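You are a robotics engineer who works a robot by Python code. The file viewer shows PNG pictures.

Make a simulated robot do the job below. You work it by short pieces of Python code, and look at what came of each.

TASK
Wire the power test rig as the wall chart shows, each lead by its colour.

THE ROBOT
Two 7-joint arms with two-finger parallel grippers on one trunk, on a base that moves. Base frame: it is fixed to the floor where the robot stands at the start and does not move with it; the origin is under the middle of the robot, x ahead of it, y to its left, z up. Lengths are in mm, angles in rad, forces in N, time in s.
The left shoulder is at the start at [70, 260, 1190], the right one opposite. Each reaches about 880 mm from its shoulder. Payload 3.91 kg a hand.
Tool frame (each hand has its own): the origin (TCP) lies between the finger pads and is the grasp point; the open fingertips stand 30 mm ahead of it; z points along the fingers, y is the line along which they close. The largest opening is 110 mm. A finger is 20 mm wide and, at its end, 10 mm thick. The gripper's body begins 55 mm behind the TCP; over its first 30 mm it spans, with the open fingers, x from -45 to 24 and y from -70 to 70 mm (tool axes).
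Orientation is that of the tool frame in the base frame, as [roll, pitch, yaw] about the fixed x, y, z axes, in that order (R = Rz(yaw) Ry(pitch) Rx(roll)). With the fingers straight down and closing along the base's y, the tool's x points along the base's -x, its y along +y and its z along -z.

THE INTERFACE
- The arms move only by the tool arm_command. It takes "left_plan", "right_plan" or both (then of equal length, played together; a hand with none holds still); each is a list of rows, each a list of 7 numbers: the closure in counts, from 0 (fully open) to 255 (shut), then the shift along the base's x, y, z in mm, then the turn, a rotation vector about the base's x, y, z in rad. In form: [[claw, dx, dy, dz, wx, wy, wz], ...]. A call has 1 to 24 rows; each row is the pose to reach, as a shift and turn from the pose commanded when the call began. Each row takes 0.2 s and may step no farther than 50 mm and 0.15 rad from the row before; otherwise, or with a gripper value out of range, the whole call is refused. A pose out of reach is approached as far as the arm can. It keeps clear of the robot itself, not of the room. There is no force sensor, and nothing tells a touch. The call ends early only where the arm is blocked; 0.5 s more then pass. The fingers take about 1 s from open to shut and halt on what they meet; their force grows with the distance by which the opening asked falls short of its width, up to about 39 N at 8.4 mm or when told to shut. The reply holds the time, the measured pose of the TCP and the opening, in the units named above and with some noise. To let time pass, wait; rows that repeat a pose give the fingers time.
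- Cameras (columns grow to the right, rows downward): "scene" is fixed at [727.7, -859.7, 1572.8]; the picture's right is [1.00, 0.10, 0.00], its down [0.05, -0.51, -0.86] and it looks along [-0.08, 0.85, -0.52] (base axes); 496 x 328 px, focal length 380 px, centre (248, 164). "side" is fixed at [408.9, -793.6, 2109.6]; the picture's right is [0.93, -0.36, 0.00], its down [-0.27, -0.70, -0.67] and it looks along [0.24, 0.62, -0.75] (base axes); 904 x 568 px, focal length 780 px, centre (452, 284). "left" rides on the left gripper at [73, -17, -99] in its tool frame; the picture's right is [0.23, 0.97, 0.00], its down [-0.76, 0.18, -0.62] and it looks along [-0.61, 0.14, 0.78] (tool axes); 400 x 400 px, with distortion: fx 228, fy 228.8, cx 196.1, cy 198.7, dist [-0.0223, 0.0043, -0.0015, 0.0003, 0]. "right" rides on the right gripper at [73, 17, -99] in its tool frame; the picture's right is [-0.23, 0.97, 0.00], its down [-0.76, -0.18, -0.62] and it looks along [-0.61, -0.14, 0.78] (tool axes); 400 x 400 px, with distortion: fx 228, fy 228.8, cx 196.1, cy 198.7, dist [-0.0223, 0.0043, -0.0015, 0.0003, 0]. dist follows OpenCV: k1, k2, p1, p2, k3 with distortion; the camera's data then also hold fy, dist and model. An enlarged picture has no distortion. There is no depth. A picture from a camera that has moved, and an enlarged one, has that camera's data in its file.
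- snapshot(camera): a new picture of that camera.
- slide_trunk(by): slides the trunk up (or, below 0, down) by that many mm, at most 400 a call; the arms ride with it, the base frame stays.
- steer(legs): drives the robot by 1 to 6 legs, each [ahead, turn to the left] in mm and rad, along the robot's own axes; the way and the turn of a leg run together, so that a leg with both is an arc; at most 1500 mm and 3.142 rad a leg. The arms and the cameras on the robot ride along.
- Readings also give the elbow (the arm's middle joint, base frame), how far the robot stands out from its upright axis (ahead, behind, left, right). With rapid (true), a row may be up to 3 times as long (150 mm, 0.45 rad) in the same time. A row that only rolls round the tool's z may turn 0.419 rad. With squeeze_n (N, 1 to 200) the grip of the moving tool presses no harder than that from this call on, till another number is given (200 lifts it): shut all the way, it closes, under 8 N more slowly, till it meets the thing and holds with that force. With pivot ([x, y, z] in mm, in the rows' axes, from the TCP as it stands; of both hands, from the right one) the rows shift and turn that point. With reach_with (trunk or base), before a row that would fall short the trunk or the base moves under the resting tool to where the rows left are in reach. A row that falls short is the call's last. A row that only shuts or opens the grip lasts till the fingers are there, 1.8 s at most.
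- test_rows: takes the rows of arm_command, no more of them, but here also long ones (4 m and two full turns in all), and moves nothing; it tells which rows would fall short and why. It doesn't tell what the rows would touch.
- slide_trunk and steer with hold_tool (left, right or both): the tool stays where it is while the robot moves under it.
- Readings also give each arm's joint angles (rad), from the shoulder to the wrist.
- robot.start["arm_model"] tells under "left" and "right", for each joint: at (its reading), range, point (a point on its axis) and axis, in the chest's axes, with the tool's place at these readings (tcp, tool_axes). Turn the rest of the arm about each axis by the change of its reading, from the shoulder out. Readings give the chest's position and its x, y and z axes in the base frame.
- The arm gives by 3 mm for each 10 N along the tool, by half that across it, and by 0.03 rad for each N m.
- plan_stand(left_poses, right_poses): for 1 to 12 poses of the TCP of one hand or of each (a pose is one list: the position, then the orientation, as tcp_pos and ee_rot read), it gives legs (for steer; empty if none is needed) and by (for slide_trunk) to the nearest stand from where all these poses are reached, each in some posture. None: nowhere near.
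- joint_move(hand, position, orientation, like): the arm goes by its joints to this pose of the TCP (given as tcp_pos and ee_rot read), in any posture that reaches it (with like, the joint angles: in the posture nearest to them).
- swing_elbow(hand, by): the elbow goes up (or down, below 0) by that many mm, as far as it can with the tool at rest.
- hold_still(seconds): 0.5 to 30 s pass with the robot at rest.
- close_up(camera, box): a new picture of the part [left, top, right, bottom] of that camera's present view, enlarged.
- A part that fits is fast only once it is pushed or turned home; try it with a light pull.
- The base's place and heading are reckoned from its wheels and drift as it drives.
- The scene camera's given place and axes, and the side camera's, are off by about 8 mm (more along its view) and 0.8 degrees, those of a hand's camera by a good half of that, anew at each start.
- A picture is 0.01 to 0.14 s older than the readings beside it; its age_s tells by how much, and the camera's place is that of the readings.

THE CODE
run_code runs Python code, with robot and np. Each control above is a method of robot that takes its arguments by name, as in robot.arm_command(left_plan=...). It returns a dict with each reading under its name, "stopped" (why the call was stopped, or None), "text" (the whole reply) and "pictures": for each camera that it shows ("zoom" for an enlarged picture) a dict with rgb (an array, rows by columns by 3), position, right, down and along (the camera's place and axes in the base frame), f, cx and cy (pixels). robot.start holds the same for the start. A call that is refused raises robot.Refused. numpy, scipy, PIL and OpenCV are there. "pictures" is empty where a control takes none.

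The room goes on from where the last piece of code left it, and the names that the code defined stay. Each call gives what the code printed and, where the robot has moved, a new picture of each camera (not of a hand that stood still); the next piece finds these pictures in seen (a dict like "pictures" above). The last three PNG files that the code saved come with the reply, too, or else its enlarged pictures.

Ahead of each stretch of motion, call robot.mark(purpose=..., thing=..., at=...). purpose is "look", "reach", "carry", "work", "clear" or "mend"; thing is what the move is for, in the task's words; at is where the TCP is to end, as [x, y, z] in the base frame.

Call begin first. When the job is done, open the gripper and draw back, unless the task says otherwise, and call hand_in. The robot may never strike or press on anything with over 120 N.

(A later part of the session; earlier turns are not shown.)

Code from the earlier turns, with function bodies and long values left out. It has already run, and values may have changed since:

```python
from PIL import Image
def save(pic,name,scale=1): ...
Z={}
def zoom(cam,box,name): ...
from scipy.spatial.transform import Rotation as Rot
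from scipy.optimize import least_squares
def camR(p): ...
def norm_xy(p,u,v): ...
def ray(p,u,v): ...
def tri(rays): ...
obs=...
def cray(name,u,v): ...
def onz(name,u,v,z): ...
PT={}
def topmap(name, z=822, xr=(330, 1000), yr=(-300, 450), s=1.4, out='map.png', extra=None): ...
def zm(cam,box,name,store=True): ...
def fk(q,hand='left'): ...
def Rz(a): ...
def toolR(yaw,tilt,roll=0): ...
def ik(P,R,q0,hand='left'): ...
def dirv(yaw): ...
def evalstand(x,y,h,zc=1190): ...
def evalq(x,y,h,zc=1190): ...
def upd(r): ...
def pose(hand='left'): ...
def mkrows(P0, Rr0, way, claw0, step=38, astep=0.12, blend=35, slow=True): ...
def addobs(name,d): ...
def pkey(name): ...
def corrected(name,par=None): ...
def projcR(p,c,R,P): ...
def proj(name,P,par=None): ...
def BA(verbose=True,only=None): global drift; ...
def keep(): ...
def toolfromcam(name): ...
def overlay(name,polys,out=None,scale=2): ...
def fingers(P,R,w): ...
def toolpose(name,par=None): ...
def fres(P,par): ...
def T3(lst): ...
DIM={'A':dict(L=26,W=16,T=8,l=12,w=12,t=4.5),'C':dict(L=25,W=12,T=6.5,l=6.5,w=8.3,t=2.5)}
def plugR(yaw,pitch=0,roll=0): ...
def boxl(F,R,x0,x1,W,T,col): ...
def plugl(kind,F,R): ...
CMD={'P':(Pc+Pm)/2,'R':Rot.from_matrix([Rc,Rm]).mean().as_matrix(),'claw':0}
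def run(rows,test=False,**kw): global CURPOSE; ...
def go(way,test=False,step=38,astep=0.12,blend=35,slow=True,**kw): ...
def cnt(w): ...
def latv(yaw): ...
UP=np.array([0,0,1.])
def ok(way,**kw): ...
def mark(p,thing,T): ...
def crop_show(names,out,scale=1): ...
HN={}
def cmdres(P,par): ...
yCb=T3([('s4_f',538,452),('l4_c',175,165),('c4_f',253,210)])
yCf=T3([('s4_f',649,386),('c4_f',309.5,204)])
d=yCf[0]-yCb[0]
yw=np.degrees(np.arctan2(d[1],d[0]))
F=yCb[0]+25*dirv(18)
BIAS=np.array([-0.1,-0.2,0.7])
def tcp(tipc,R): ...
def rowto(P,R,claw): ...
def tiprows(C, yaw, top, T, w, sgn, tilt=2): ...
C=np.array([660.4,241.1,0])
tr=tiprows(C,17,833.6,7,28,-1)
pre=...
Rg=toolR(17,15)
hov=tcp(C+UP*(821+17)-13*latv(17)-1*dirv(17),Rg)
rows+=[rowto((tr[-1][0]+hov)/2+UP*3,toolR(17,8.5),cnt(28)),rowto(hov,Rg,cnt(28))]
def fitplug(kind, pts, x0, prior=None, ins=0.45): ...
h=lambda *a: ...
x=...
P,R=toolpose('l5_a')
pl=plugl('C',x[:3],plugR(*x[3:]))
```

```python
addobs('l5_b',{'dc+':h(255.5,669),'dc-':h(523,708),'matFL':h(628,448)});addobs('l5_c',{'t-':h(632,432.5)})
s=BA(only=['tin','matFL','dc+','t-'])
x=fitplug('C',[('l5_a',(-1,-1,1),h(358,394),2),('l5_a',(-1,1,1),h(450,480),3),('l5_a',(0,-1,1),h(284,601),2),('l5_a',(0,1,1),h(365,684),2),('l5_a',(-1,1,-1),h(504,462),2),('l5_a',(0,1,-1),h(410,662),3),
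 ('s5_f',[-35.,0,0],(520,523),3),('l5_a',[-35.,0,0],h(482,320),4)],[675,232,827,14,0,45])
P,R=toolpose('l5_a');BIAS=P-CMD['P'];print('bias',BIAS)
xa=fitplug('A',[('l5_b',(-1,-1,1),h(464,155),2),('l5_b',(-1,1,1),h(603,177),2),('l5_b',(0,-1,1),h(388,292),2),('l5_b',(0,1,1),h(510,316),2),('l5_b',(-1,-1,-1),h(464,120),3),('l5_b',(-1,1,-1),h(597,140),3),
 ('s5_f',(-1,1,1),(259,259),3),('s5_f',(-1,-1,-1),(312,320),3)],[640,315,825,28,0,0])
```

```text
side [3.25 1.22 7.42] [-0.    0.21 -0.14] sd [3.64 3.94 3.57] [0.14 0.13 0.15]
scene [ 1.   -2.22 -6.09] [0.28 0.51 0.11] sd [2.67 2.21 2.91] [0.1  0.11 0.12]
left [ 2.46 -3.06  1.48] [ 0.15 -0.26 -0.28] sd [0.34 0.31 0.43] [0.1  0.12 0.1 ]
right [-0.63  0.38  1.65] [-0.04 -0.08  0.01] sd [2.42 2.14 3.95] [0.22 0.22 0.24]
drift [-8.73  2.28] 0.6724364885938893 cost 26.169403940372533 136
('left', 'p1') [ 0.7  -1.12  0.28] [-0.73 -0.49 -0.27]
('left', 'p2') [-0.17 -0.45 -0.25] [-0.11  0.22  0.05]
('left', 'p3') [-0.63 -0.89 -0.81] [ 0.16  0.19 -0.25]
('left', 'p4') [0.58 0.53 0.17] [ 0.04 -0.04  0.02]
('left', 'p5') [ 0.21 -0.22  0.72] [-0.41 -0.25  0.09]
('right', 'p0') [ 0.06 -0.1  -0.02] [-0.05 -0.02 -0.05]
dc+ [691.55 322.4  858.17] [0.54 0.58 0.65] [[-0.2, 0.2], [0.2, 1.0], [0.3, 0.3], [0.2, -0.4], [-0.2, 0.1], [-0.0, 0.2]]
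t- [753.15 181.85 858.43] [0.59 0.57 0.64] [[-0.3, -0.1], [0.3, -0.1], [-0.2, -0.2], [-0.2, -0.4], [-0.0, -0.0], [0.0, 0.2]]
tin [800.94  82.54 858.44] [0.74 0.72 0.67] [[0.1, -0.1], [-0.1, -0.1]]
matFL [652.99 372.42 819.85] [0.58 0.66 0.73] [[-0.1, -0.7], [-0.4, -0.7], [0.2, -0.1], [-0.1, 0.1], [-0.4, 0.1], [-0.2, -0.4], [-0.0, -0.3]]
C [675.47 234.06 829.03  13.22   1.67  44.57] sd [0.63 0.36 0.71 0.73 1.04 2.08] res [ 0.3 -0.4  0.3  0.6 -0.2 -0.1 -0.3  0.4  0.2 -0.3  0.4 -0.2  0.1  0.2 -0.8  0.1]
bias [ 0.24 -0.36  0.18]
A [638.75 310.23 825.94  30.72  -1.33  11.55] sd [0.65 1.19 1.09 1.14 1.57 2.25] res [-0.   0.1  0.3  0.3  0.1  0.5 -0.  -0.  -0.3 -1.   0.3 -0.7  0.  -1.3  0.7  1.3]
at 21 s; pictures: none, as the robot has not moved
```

```python
yw=13.2;Rg=toolR(yw,15);Cc=x[:3]-12.5*dirv(yw);Cc[2]=0
def tcp_rear(C,along,lat,zrear,R,yaw):
    # fingertip centre at (along,lat) from C, with the lowest (rear) tip corner at zrear
    return tcp(np.array([C[0],C[1],zrear+10*abs(R[2,0])])+along*dirv(yaw)+lat*latv(yaw),R)
w=28;rows=[]
for al,pad,z in[(2,-7,838),(5,4,837.5),(5,4.5,835),(5,7.5,833),(5,10,830.8),(5,12,828.3)]:
    rows.append(rowto(tcp_rear(Cc,al,pad+w/2,z,Rg,yw),Rg,cnt(w)))
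for al,lat,z in[(4,25,832),(1,14,834),(-1,4,833)]:
    rows.append(rowto(tcp_rear(Cc,al,lat,z,Rg,yw),Rg,cnt(w)))
print(np.array(rows))
mark('mend','yellow lead small plug (lay it flat)',CMD['P']+rows[-1][1:4])
r=run(rows)
zm('left',[150,105,250,205],'l6_a',False);zm('scene',[225,160,285,200],'c6_f',False);zm('left',[235,130,345,275],'l6_b',False)
overlay('l6_a',[]);overlay('c6_f',[]);overlay('l6_b',[])
```

```text
[[190.    -0.07  10.76   3.11  -0.     0.    -0.07]
 [190.     0.34  22.16   2.61  -0.     0.    -0.07]
 [190.     0.23  22.64   0.11  -0.     0.    -0.07]
 [190.    -0.46  25.56  -1.89  -0.     0.    -0.07]
 [190.    -1.03  28.    -4.09  -0.     0.    -0.07]
 [190.    -1.49  29.95  -6.59  -0.     0.    -0.07]
 [190.    -2.23  28.74  -2.89  -0.     0.    -0.07]
 [190.    -2.64  17.35  -0.89  -0.     0.    -0.07]
 [190.    -2.3    7.16  -1.89  -0.     0.    -0.07]]
p6 rows 9 stopped None t 23.5 cmd [653.61 233.46 864.38] err [ 0.59 -3.16  0.32] [-4.99 -2.4  -2.24] w 28.1 q [1.312, 0.846, -2.101, 1.724, -0.672, -0.457, 2.339] chest [257.3, -227.1, 1359.2]
at 24 s; pictures: scene, left, side, l6_a.png, c6_f.png, l6_b.png
```

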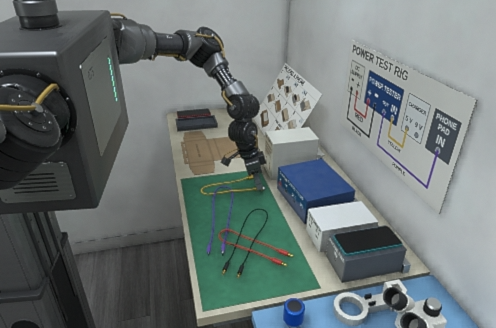

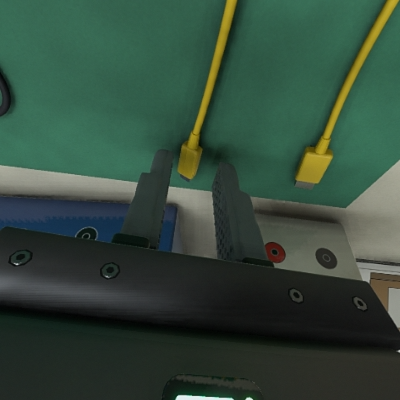

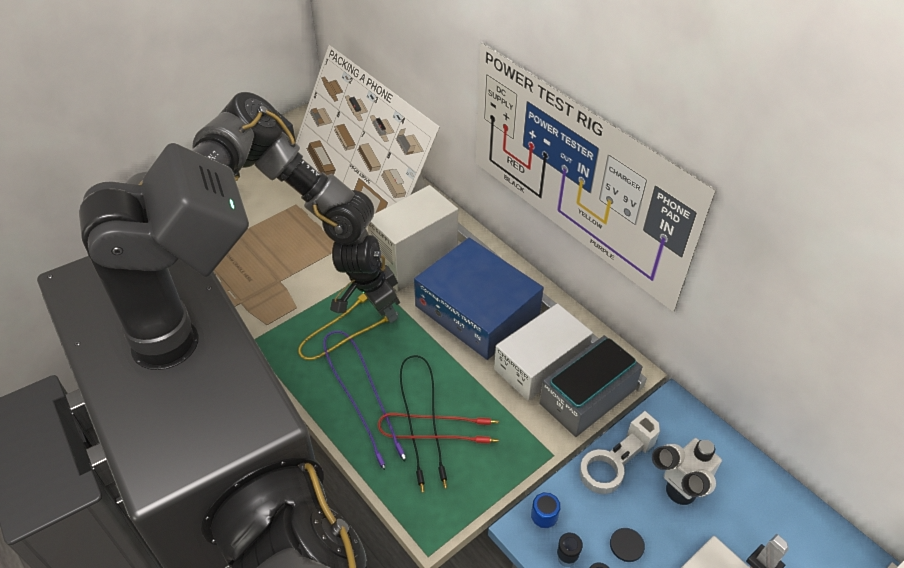

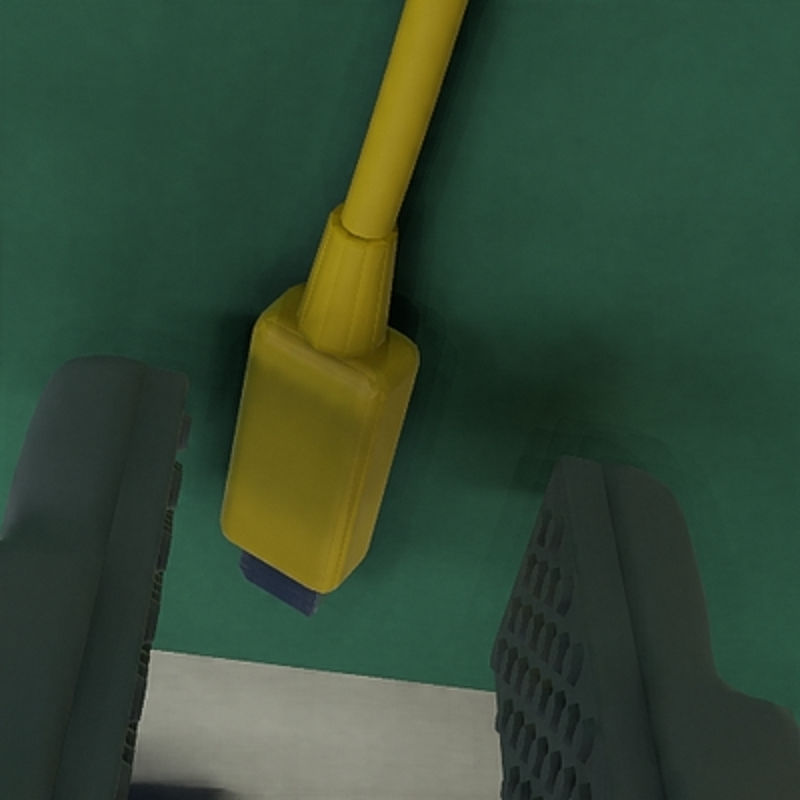

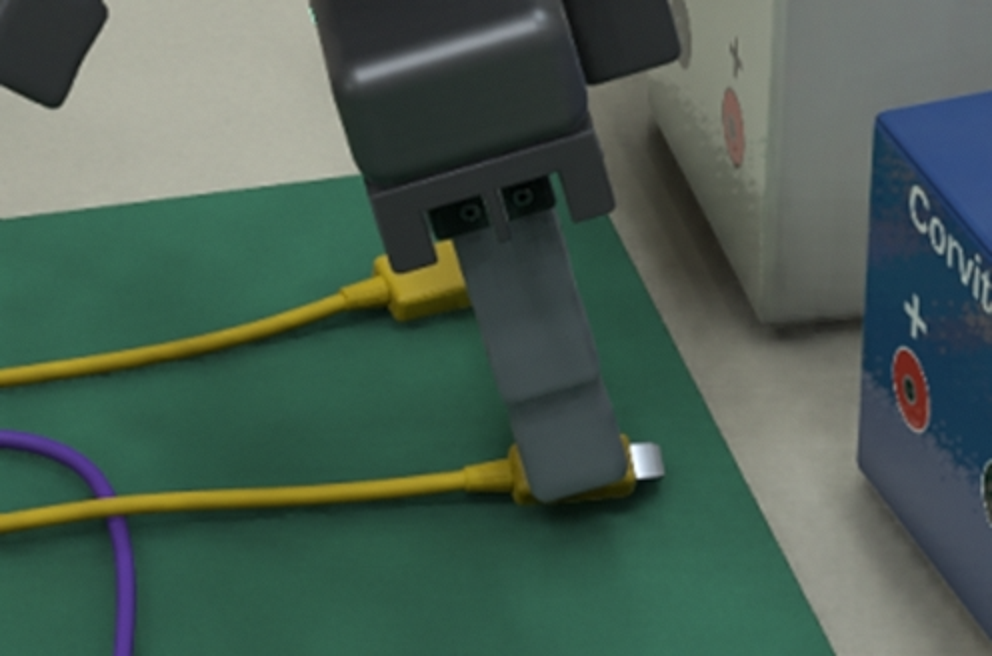

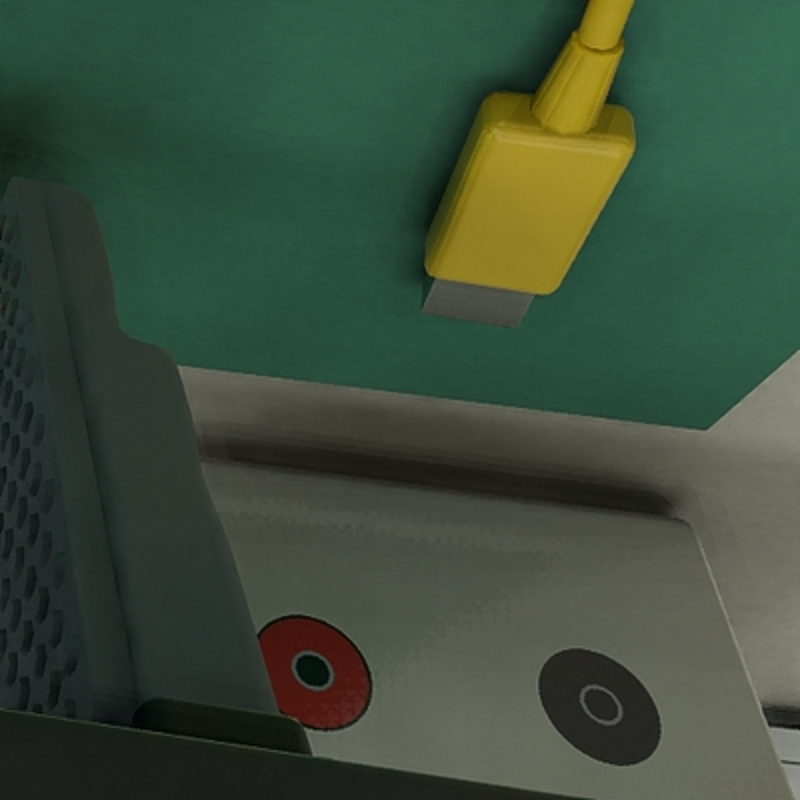

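```python
HN['p6']='l6_a'
addobs('l6_b',{'dc+':h(313,671),'dc-':h(600,705),'matFL':h(707,430)})
s=BA(only=['tin','matFL','dc+'])
x6=fitplug('C',[('l6_a',(-1,-1,1),h(256,322),2),('l6_a',(-1,1,1),h(383,386),3),('l6_a',(0,-1,1),h(220,535),2),('l6_a',(0,1,1),h(329,596),2),('l6_a',(-1,1,-1),h(419,348),2),('l6_a',(0,1,-1),h(366,557),3),('l6_a',(-1,-1,-1),h(297,284),3),
 ('c6_f',[-35.,0,0],h(465,478),1.5),('l6_a',[-35.,0,0],h(369,216),4),('c6_f',[7.3,0,0],h(662,461),1.5)],[675,232,827,14,0,35])
P,R=toolpose('l6_a');print(P-CMD['P']);pl=plugl('C',x6[:3],plugR(*x6[3:]))
overlay('l6_a',pl+fingers(P,R,28),'o1');overlay('c6_f',pl+fingers(P,R,28),'o2')
zm('side',[280,290,400,375],'s6_w')
```

```text
side [3.14 1.27 6.93] [-0.    0.21 -0.15] sd [3.63 3.93 3.54] [0.14 0.13 0.15]
scene [ 1.04 -2.14 -6.56] [0.28 0.51 0.11] sd [2.67 2.21 2.87] [0.1  0.11 0.12]
left [ 2.44 -3.06  1.49] [ 0.15 -0.25 -0.28] sd [0.33 0.31 0.43] [0.1  0.12 0.1 ]
right [-0.71  0.34  1.8 ] [-0.03 -0.09  0.01] sd [2.42 2.14 3.94] [0.22 0.22 0.24]
drift [-8.82  2.22] 0.6670973362500932 cost 29.410038582388513 148
('left', 'p2') [-0.14 -0.52 -0.28] [-0.17  0.19 -0.02]
('left', 'p3') [-0.63 -0.95 -1.01] [ 0.13  0.2  -0.21]
('left', 'p4') [0.57 0.4  0.02] [ 0.02 -0.03  0.02]
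('left', 'p5') [ 0.19 -0.28  0.51] [-0.5  -0.26  0.1 ]
('left', 'p6') [ 0.39 -0.63  1.02] [ 0.15 -0.06 -0.06]
('right', 'p0') [ 0.06 -0.11 -0.03] [-0.06 -0.02 -0.05]
dc+ [691.58 322.45 857.9 ] [0.51 0.53 0.59] [[-0.3, 0.1], [0.2, 1.0], [0.4, 0.2], [0.2, -0.4], [-0.1, 0.1], [0.1, 0.2], [-0.4, -0.1]]
tin [801.01  82.45 858.19] [0.72 0.69 0.62] [[0.1, -0.1], [-0.1, -0.1]]
matFL [653.04 372.46 819.55] [0.55 0.62 0.67] [[-0.4, -0.7], [0.2, -0.1], [-0.1, 0.1], [-0.5, 0.1], [-0.3, -0.4], [-0.1, -0.3], [0.2, -0.0]]
C [674.99 234.   827.31  15.03   1.1   25.19] sd [0.36 0.27 0.43 0.67 0.86 1.91] res [ 0.7 -0.1 -0.2  0.1  0.1 -0.1 -0.2 -0.5 -0.2 -0.4 -0.7 -0.5  0.2 -0.1  0.5 -0.1 -0.6  1.1  0.1 -1.4]
[-0.11 -1.21  0.24]
at 24 s; pictures: o1.png, o2.png, s6_w.png
```

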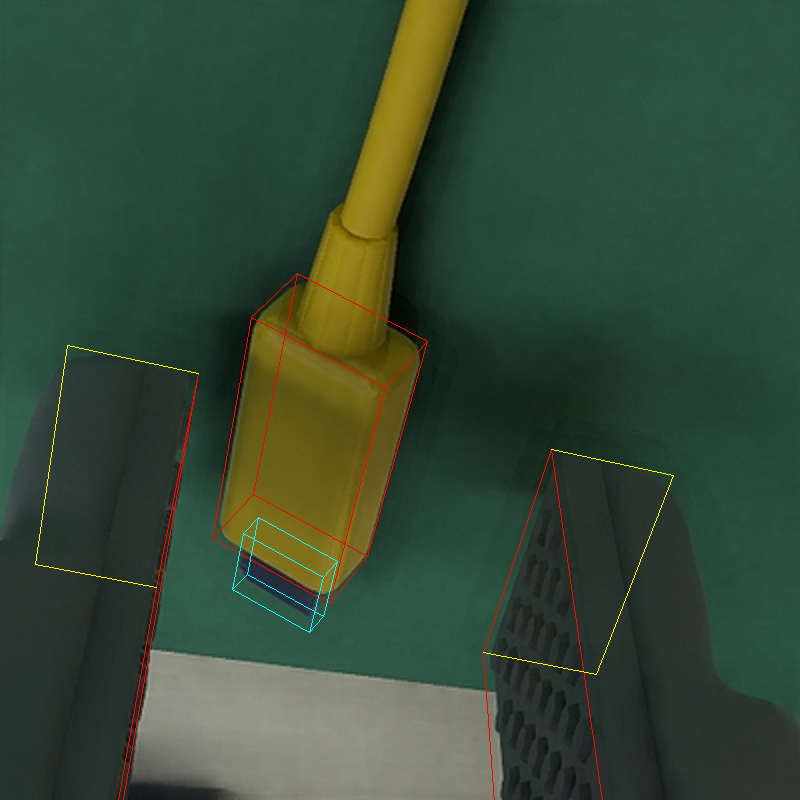

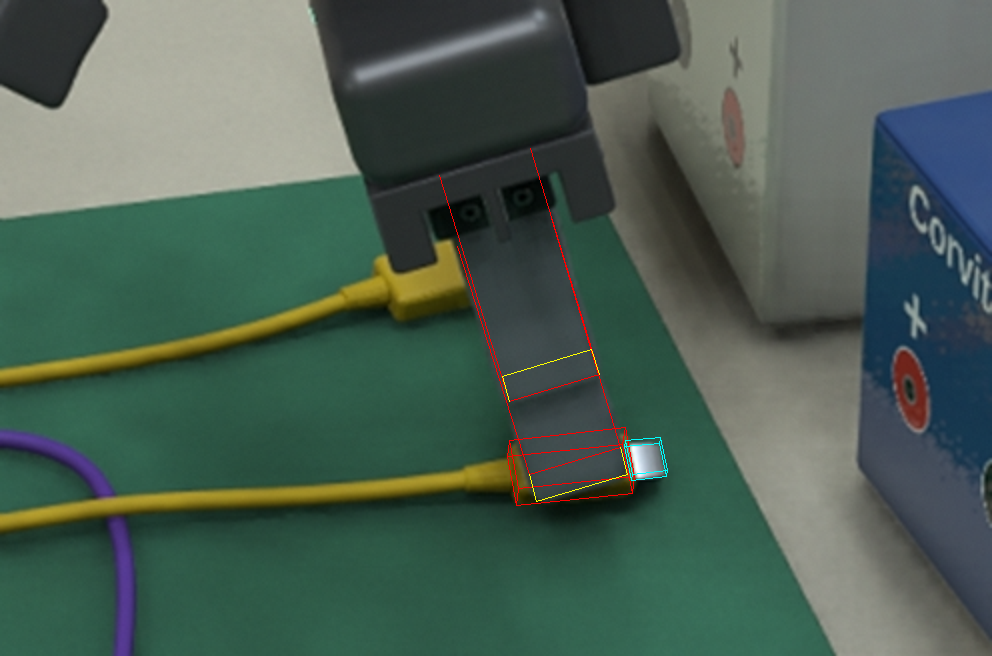

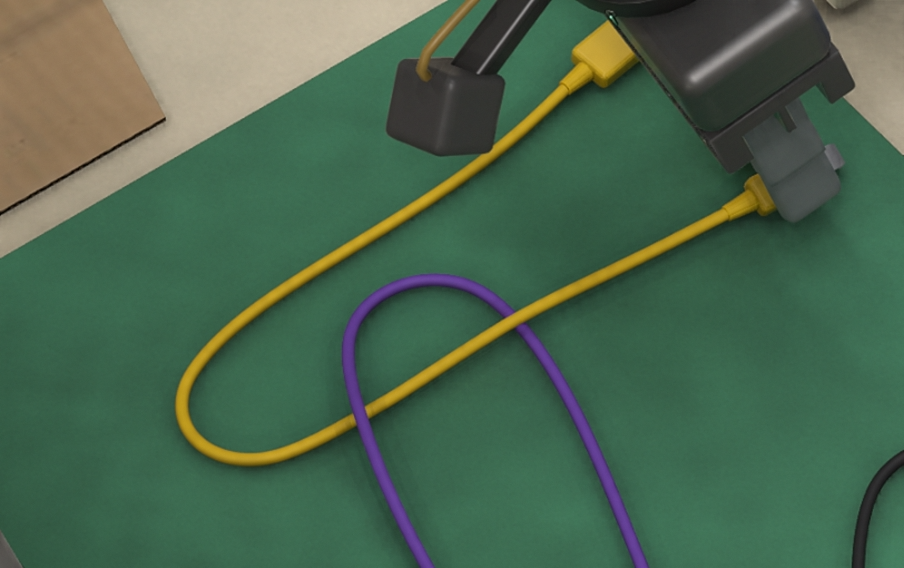

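```python
BIAS=np.array([0,-0.6,0.3])
yw=15;Rg=toolR(yw,15);F=x6[:3]
Tg=tcp_rear(F,-13.2,0,822.0,Rg,yw)
mid=(CMD['P']+Tg)/2;mid[:2]=Tg[:2]
rows=[rowto(mid,Rg,cnt(25)),rowto(Tg,Rg,cnt(21)),rowto(Tg,Rg,255)]
print(np.array(rows))
mark('reach','yellow lead small plug',Tg)
r=run(rows)
zm('left',[155,115,235,195],'l7_a',False);zm('scene',[225,160,285,200],'c7_f',False);zm('left',[235,130,345,275],'l7_b',False)
overlay('l7_a',[]);overlay('c7_f',[]);overlay('l7_b',[])
```

```text
[[197.     1.13  -4.29  -5.56  -0.    -0.     0.03]
 [206.     1.13  -4.29 -11.12  -0.    -0.     0.03]
 [255.     1.13  -4.29 -11.12  -0.    -0.     0.03]]
p7 rows 3 stopped None t 25.0 cmd [654.74 229.17 853.27] err [-0.14 -1.57  0.13] [-4.65 -3.52 -3.66] w 13.6 q [1.304, 0.817, -2.126, 1.7, -0.649, -0.464, 2.377] chest [258.2, -226.6, 1356.8]
at 25 s; pictures: scene, left, side, l7_a.png, c7_f.png, l7_b.png
```

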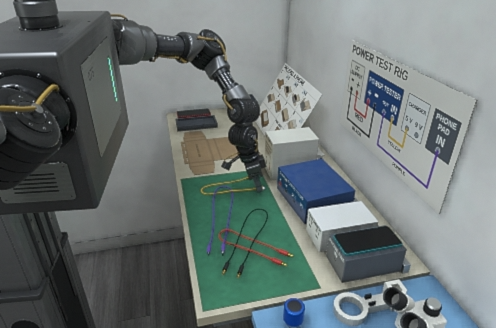

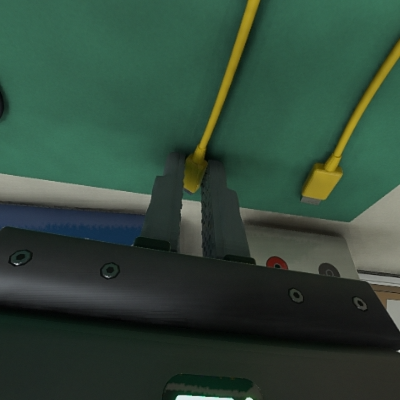

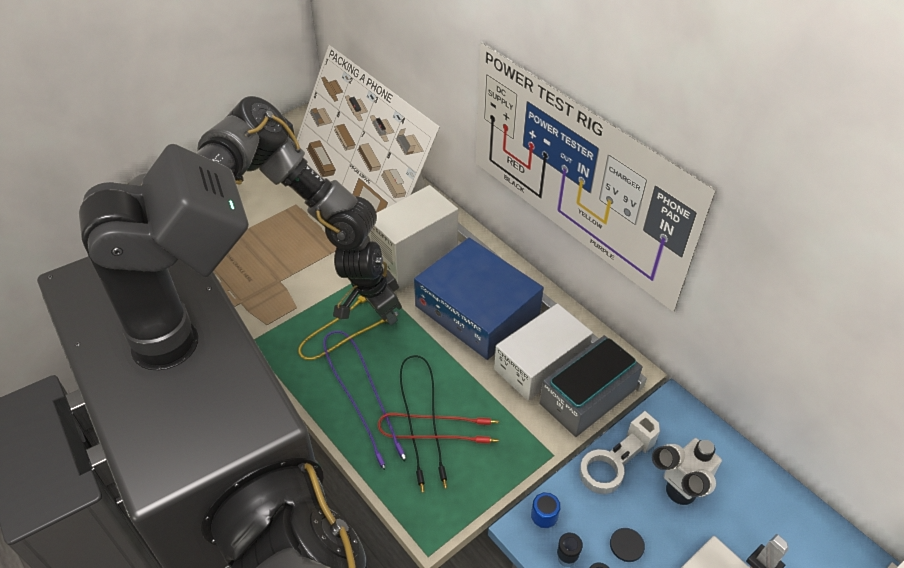

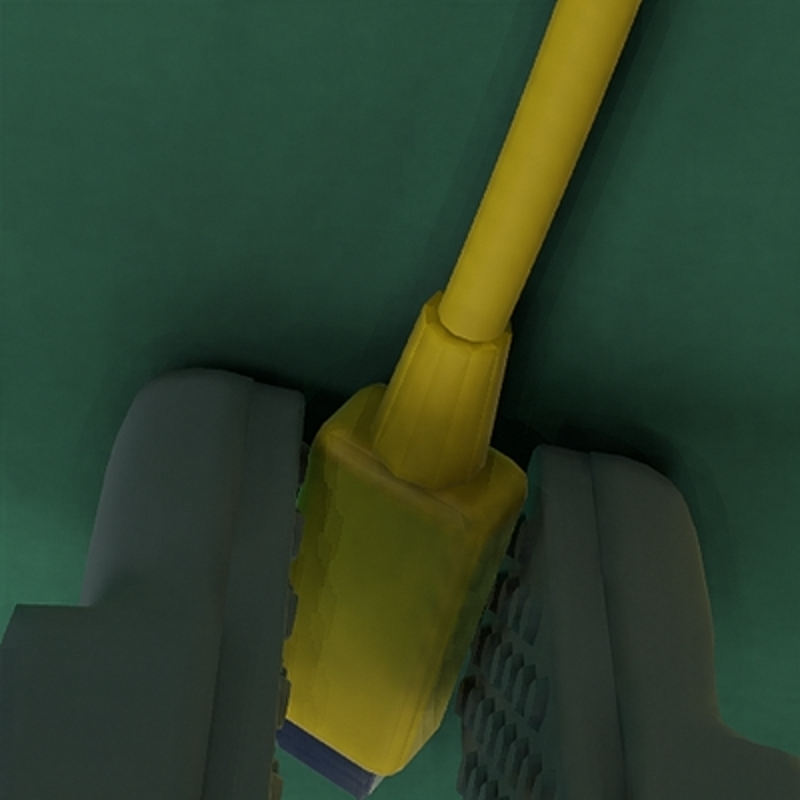

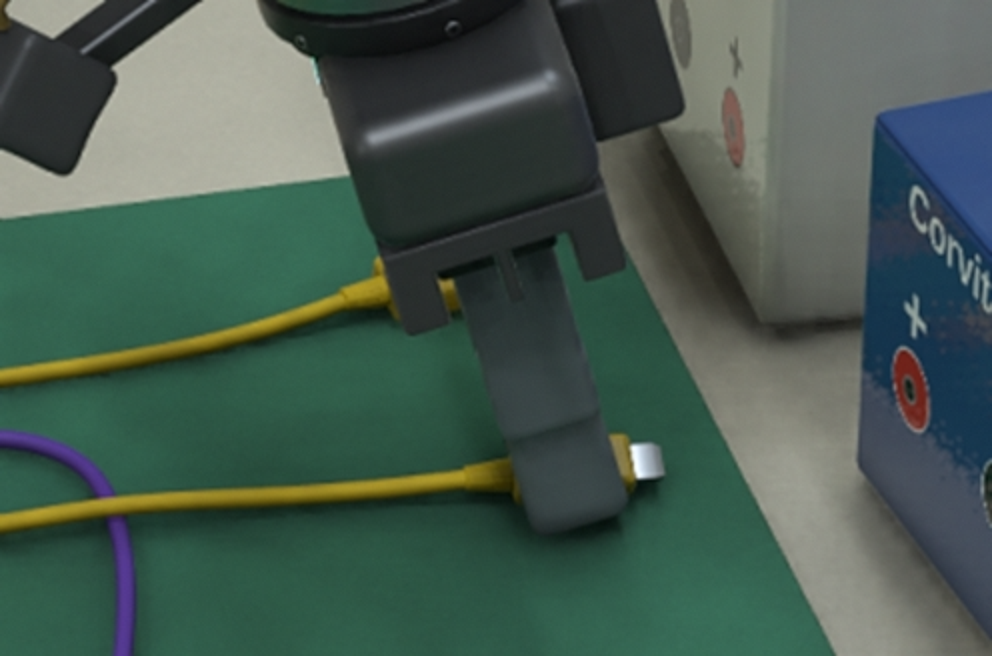

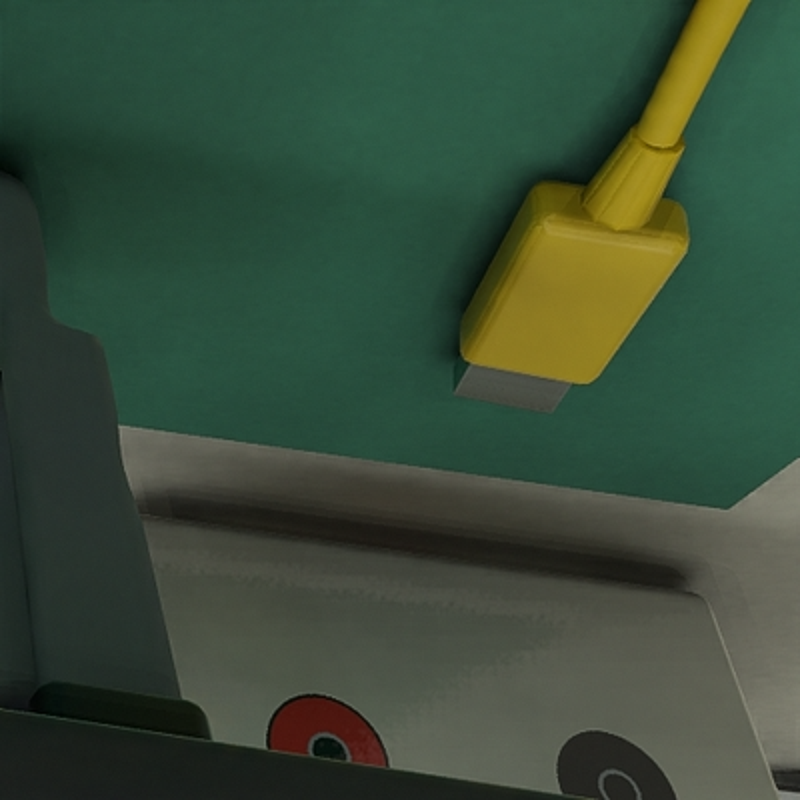

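```python
HN['p7']='l7_a'
addobs('l7_b',{'dc+':h(328,750),'dc-':h(620,786),'matFL':h(727,510)})
s=BA(only=['tin','matFL','dc+','t+'])
P,R=toolpose('l7_a');print('bias',P-CMD['P'])
def inplane(P,R,sg=0.25):
    def f(x):
        Rp=plugR(*x[3:]);return [((x[:3]-P)@R[:,1])/sg,((x[:3]-25*Rp[:,0]-P)@R[:,1])/sg]
    return f
x7=fitplug('C',[('l7_a',(-1,-1,1),h(318,432),3),('l7_a',(-1,1,1),h(470,522),3),('l7_a',(0,1,1),h(388,778),2),('l7_a',(-1,1,-1),h(528,476),2),('l7_a',(0,1,-1),h(437,728),3),('l7_a',(-1,-1,-1),h(372,381),3),
 ('c7_f',[-35.,0,0],h(465,478),1.5),('l7_a',[-35.,0,0],h(476,314),4),('c7_f',[7.3,0,0],h(662,461),1.5)],x6,inplane(P,R))
Gp=R.T@(x7[:3]-P);GR=R.T@plugR(*x7[3:]);print(Gp,GR)
def face_yaw(a,b): d=PT[a]-PT[b];return np.degrees(np.arctan2(d[1],d[0]))-90
YAW={'dc':face_yaw('dc-','dc+'),'t':face_yaw('t+','tin'),'c':face_yaw('c5','c9')};print(YAW)
def tool_for(Fw,yaw,pitch=0,roll=0):
    Rt=plugR(yaw,pitch,roll)@GR.T;return np.array(Fw)-Rt@Gp-BIAS,Rt
Tt,Rt=tool_for(PT['tin']-(7.5+16)*dirv(YAW['t']),YAW['t'])
way=[(CMD['P']+UP*50-5*dirv(20),CMD['R'],255),(Tt-25*dirv(YAW['t'])+UP*12,Rt,255),(Tt,Rt,255)]
print(Tt,ok(way))
Ts,_=tool_for(PT['tin']+3*dirv(YAW['t']),YAW['t']);print(ok(way+[(Ts,Rt,255)]))
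```

```text
side [3.26 1.68 7.12] [ 0.01  0.21 -0.15] sd [3.63 3.93 3.51] [0.14 0.13 0.15]
scene [ 1.04 -2.15 -6.48] [0.28 0.51 0.11] sd [2.67 2.21 2.83] [0.1  0.11 0.12]
left [ 2.44 -3.06  1.49] [ 0.15 -0.25 -0.28] sd [0.33 0.3  0.42] [0.1  0.12 0.1 ]
right [-0.7   0.37  1.81] [-0.04 -0.08  0.01] sd [2.41 2.14 3.94] [0.22 0.22 0.24]
drift [-8.81  2.32] 0.6722014696884259 cost 34.76146552880418 160
('left', 'p3') [-0.68 -0.86 -0.99] [ 0.18  0.15 -0.26]
('left', 'p4') [0.53 0.42 0.09] [ 0.03 -0.04  0.02]
('left', 'p5') [ 0.15 -0.2   0.53] [-0.43 -0.24  0.11]
('left', 'p6') [ 0.34 -0.57  1.05] [ 0.23 -0.04 -0.07]
('left', 'p7') [ 0.51 -0.91 -0.5 ] [-0.27  0.03 -0.08]
('right', 'p0') [ 0.06 -0.11 -0.02] [-0.06 -0.02 -0.05]
dc+ [691.56 322.52 857.88] [0.49 0.49 0.54] [[0.2, 1.1], [0.3, 0.2], [0.2, -0.4], [-0.1, 0.2], [-0.0, 0.1], [-0.5, -0.2], [0.4, 0.3]]
t+ [733.8  221.49 858.24] [0.5  0.48 0.55] [[0.4, -0.1], [0.5, 0.3], [0.1, 0.1], [0.0, 0.2], [0.7, -0.2], [0.0, -0.3]]
tin [800.98  82.54 858.21] [0.7  0.67 0.58] [[0.1, -0.1], [-0.1, -0.1]]
matFL [652.98 372.44 819.75] [0.52 0.59 0.62] [[-0.0, -0.0], [-0.3, 0.1], [-0.5, 0.1], [-0.4, -0.1], [-0.1, -0.0], [0.2, 0.3], [0.3, -1.2]]
bias [-0.46 -0.93  0.68]
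C [674.91 233.62 827.62  14.73   1.2   28.85] sd [0.36 0.22 0.4  0.5  0.81 1.72] res [ 0.4 -0.5  0.7  0.7 -0.4 -0.3 -0.5 -0.5 -0.5 -0.5  0.6 -0.1  0.3 -0.1 -1.3  0.5  0.  -1.3  0.2  0.4]
[-13.73   0.04  30.97] [[-0.97 -0.12 -0.21]
 [-0.    0.87 -0.49]
 [ 0.24 -0.47 -0.85]]
{'dc': np.float64(18.862621895645532), 't': np.float64(25.801620872559653), 'c': np.float64(19.636837661467553)}
[755.49  75.53 881.34] True
True
at 25 s; pictures: scene, side
```

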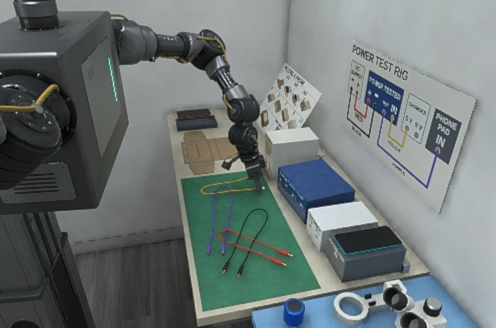

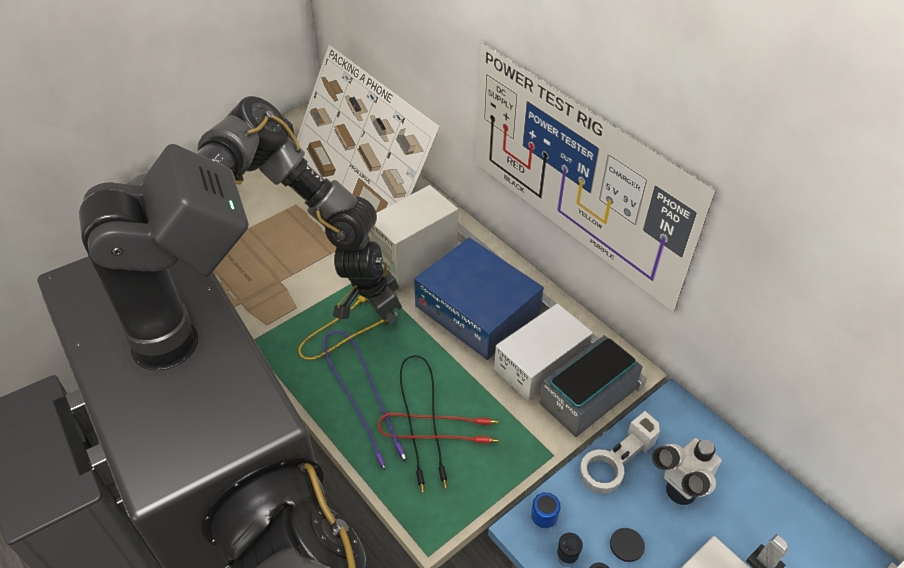

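```python
mark('carry','yellow lead small plug',Tt)
r=go(way,step=30)
zm('left',[140,135,260,255],'l8_a',False);zm('scene',[255,180,310,220],'c8_f',False);zm('side',[445,305,505,350],'s8_f',False)
P,R=toolpose('l8_a')
pl=plugl('C',P+R@Gp,R@GR)
def sockl(k,kind,yaw,m=0.6):
    D=DIM[kind];return boxl(PT[k],plugR(yaw),0,0.01,D['w']+2*m,D['t']+2*m,(255,0,255))[:1]
overlay('l8_a',pl+sockl('tin','C',YAW['t']),'o1');overlay('c8_f',pl+sockl('tin','C',YAW['t']),'o2');overlay('s8_f',pl+sockl('tin','C',YAW['t']),'o3',1)
```

```text
p8 rows 10 stopped None t 27.4 cmd [755.49  75.53 881.34] err [0.71 0.37 0.56] [ 1.33 -1.35 -2.62] w 13.6 q [1.183, 0.661, -1.894, 1.6, -0.426, -0.283, 2.585] chest [258.6, -227.0, 1360.6]
at 27 s; pictures: scene, left, side, o1.png, o2.png, o3.png
```

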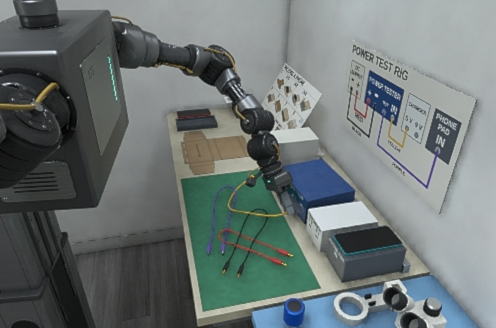

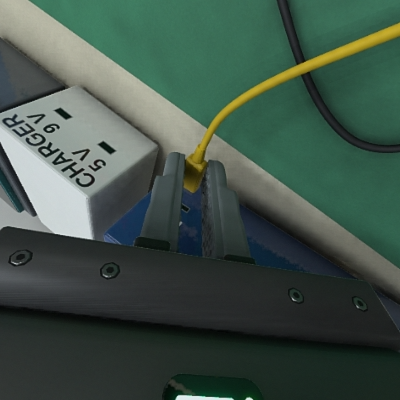

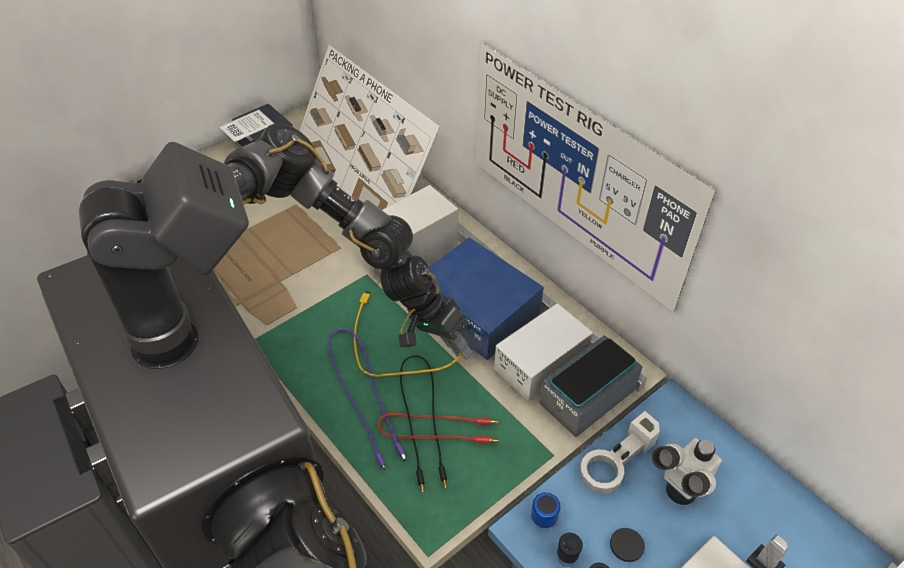

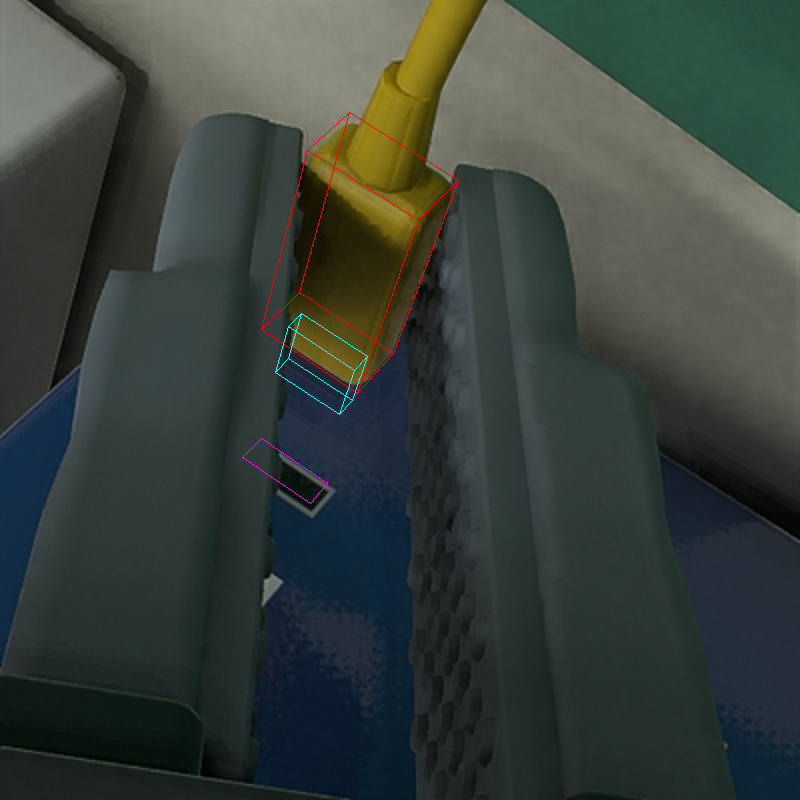

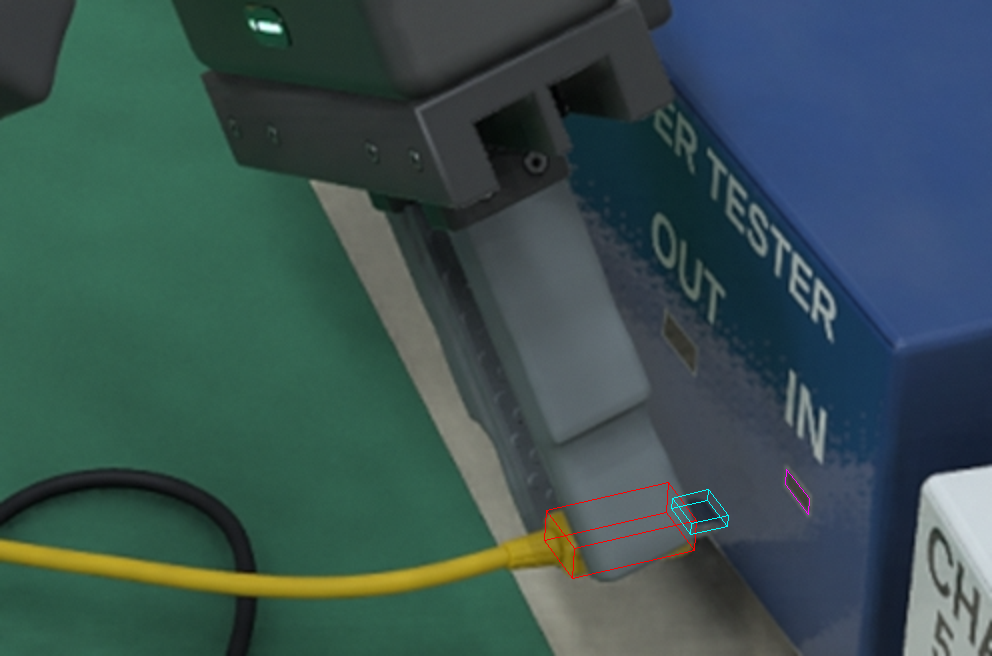

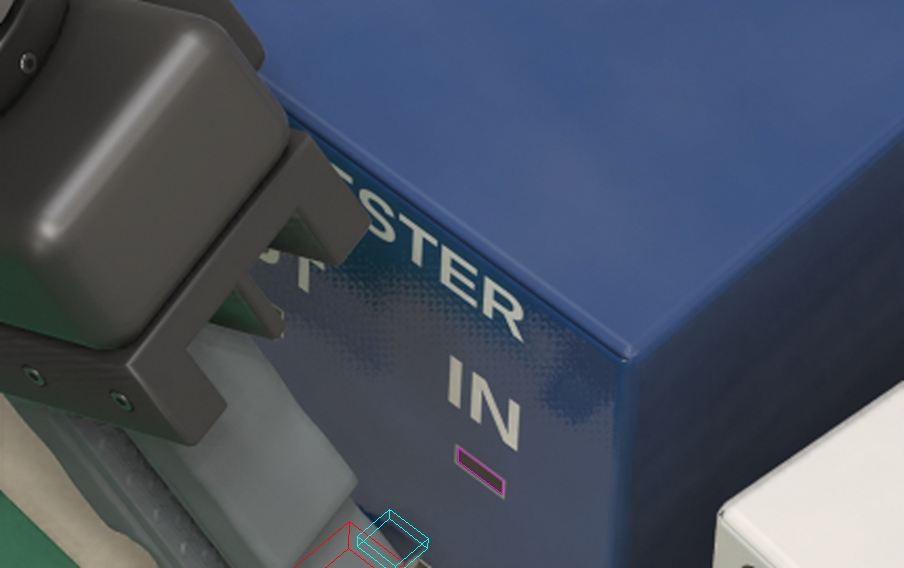

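```python
zm('left',[160,160,227,227],'l8_b',False);zm('left',[45,90,130,175],'l8_c',False);zm('side',[455,335,490,365],'s8_g',False);zm('scene',[280,198,310,218],'c8_g',False)
def enh(name,out,scale=2,g=0.6):
    a=(np.array(Z[name]['rgb'])/255.)**g;im=Image.fromarray((a*255).astype(np.uint8));im.resize((im.width*scale,im.height*scale),Image.BICUBIC).save(out+'.png')
enh('l8_b','o1');enh('l8_c','o2',2,1)
a=Image.fromarray(((np.array(Z['s8_g']['rgb'])/255.)**.6*255).astype(np.uint8));b=Image.fromarray(((np.array(Z['c8_g']['rgb'])/255.)**.6*255).astype(np.uint8))
im=Image.new('RGB',(904,568+328));im.paste(a,(0,0));im.paste(b,(0,568));im.save('o3.png')
```

```text
at 27 s; pictures: o1.png, o2.png, o3.png
```

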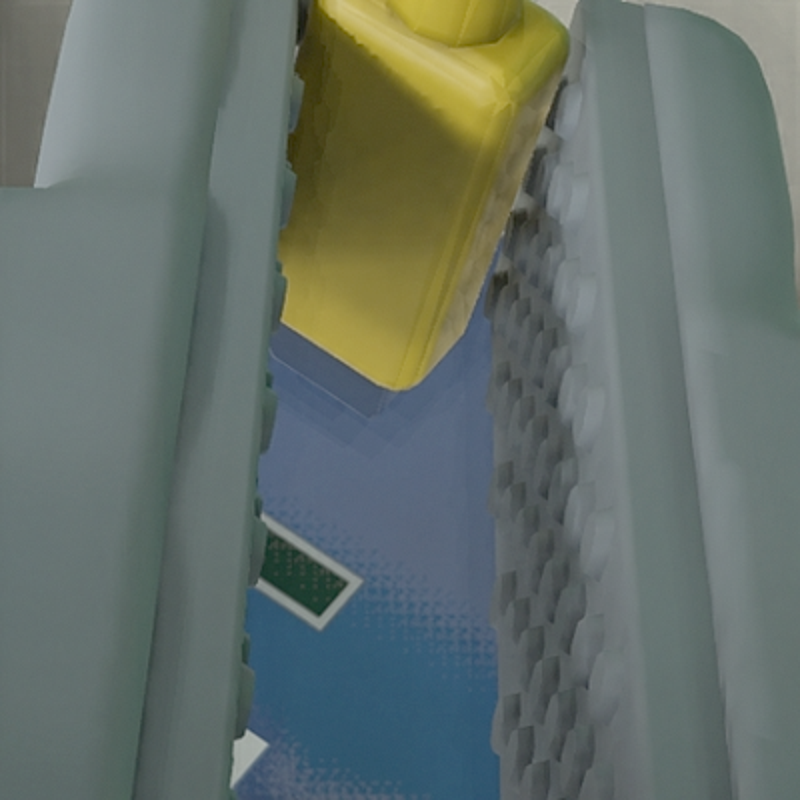

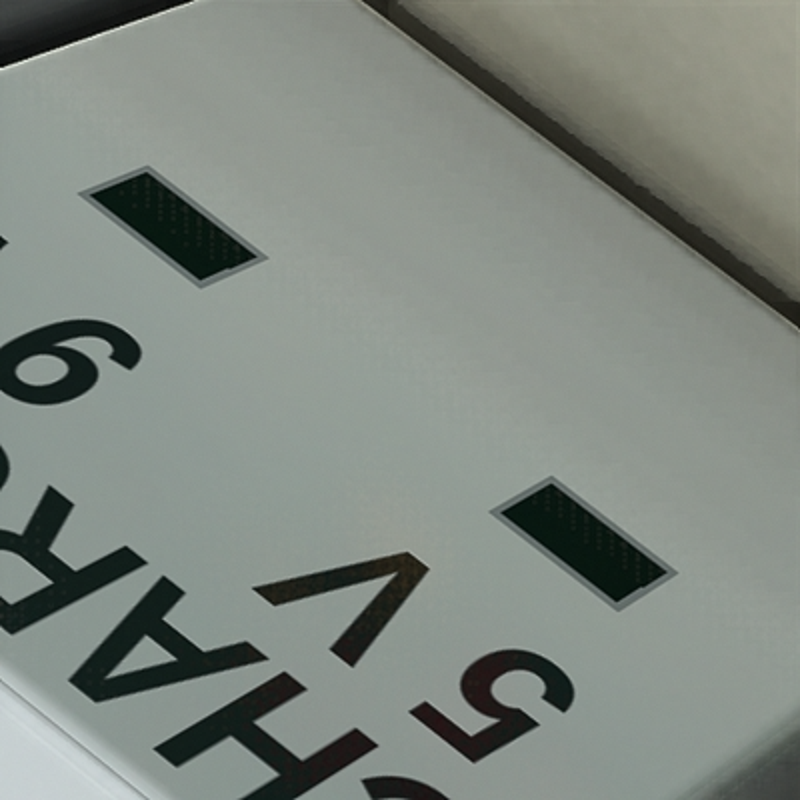

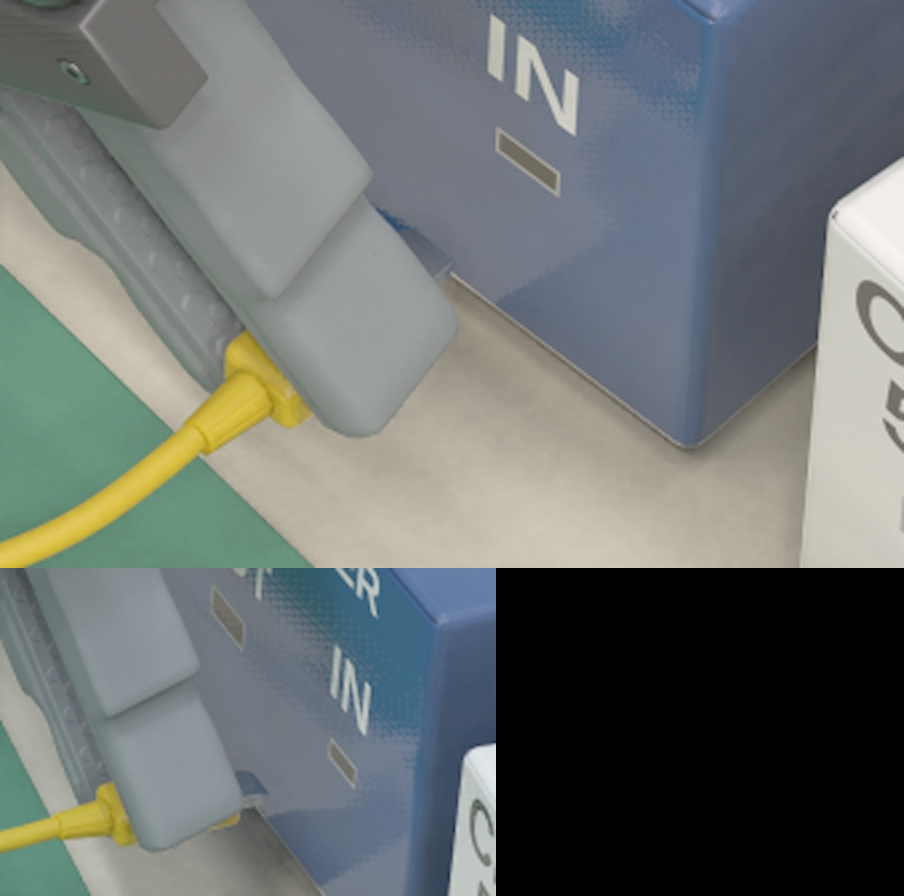

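```python
def onface(name,uv,k,yaw):
    o,d=cray(name,*uv);n=dirv(yaw);P=o+d*((PT[k]-o)@n)/(d@n);return np.array([(P-PT[k])@latv(yaw),P[2]-PT[k][2]])
print([onface('s8_g',uv,'tin',YAW['t']) for uv in [(496,127),(560,174),(560,197),(496,150)]])
print([onface('l8_b',h(*uv),'tin',YAW['t']) for uv in [(364,581),(321,632),(349,583),(319,618)]])
print([onface('l8_c',h(*uv),'c5',YAW['c']) for uv in [(552,475),(680,573),(618,612),(488,511),(552,483),(668,573),(618,603),(500,511)]])
def center4(c):
    c=np.array(c,float);a=np.cross(np.r_[c[0],1],np.r_[c[2],1]);b=np.cross(np.r_[c[1],1],np.r_[c[3],1]);p=np.cross(a,b);return p[:2]/p[2]
addobs('l8_c',{'c5':center4([(552,475),(680,573),(618,612),(488,511)])/2,'c9':center4([(148,165),(269,258),(201,290),(77,193)])/2})
HN['p8']='l8_a'
```

```text
[array([5.53, 2.09]), array([-5.34,  2.28]), array([-5.52, -2.28]), array([ 5.37, -2.48])]
[array([ 6.06, -1.67]), array([6.12, 3.41]), array([ 5.4 , -0.89]), array([5.43, 2.62])]
[array([-6.93, -2.07]), array([ 7.79, -2.1 ]), array([7.74, 4.98]), array([-6.98,  4.94]), array([-6.24, -1.39]), array([ 7.16, -1.33]), array([7.02, 4.26]), array([-6.4,  4.2])]
at 27 s; pictures: none, as the robot has not moved
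```

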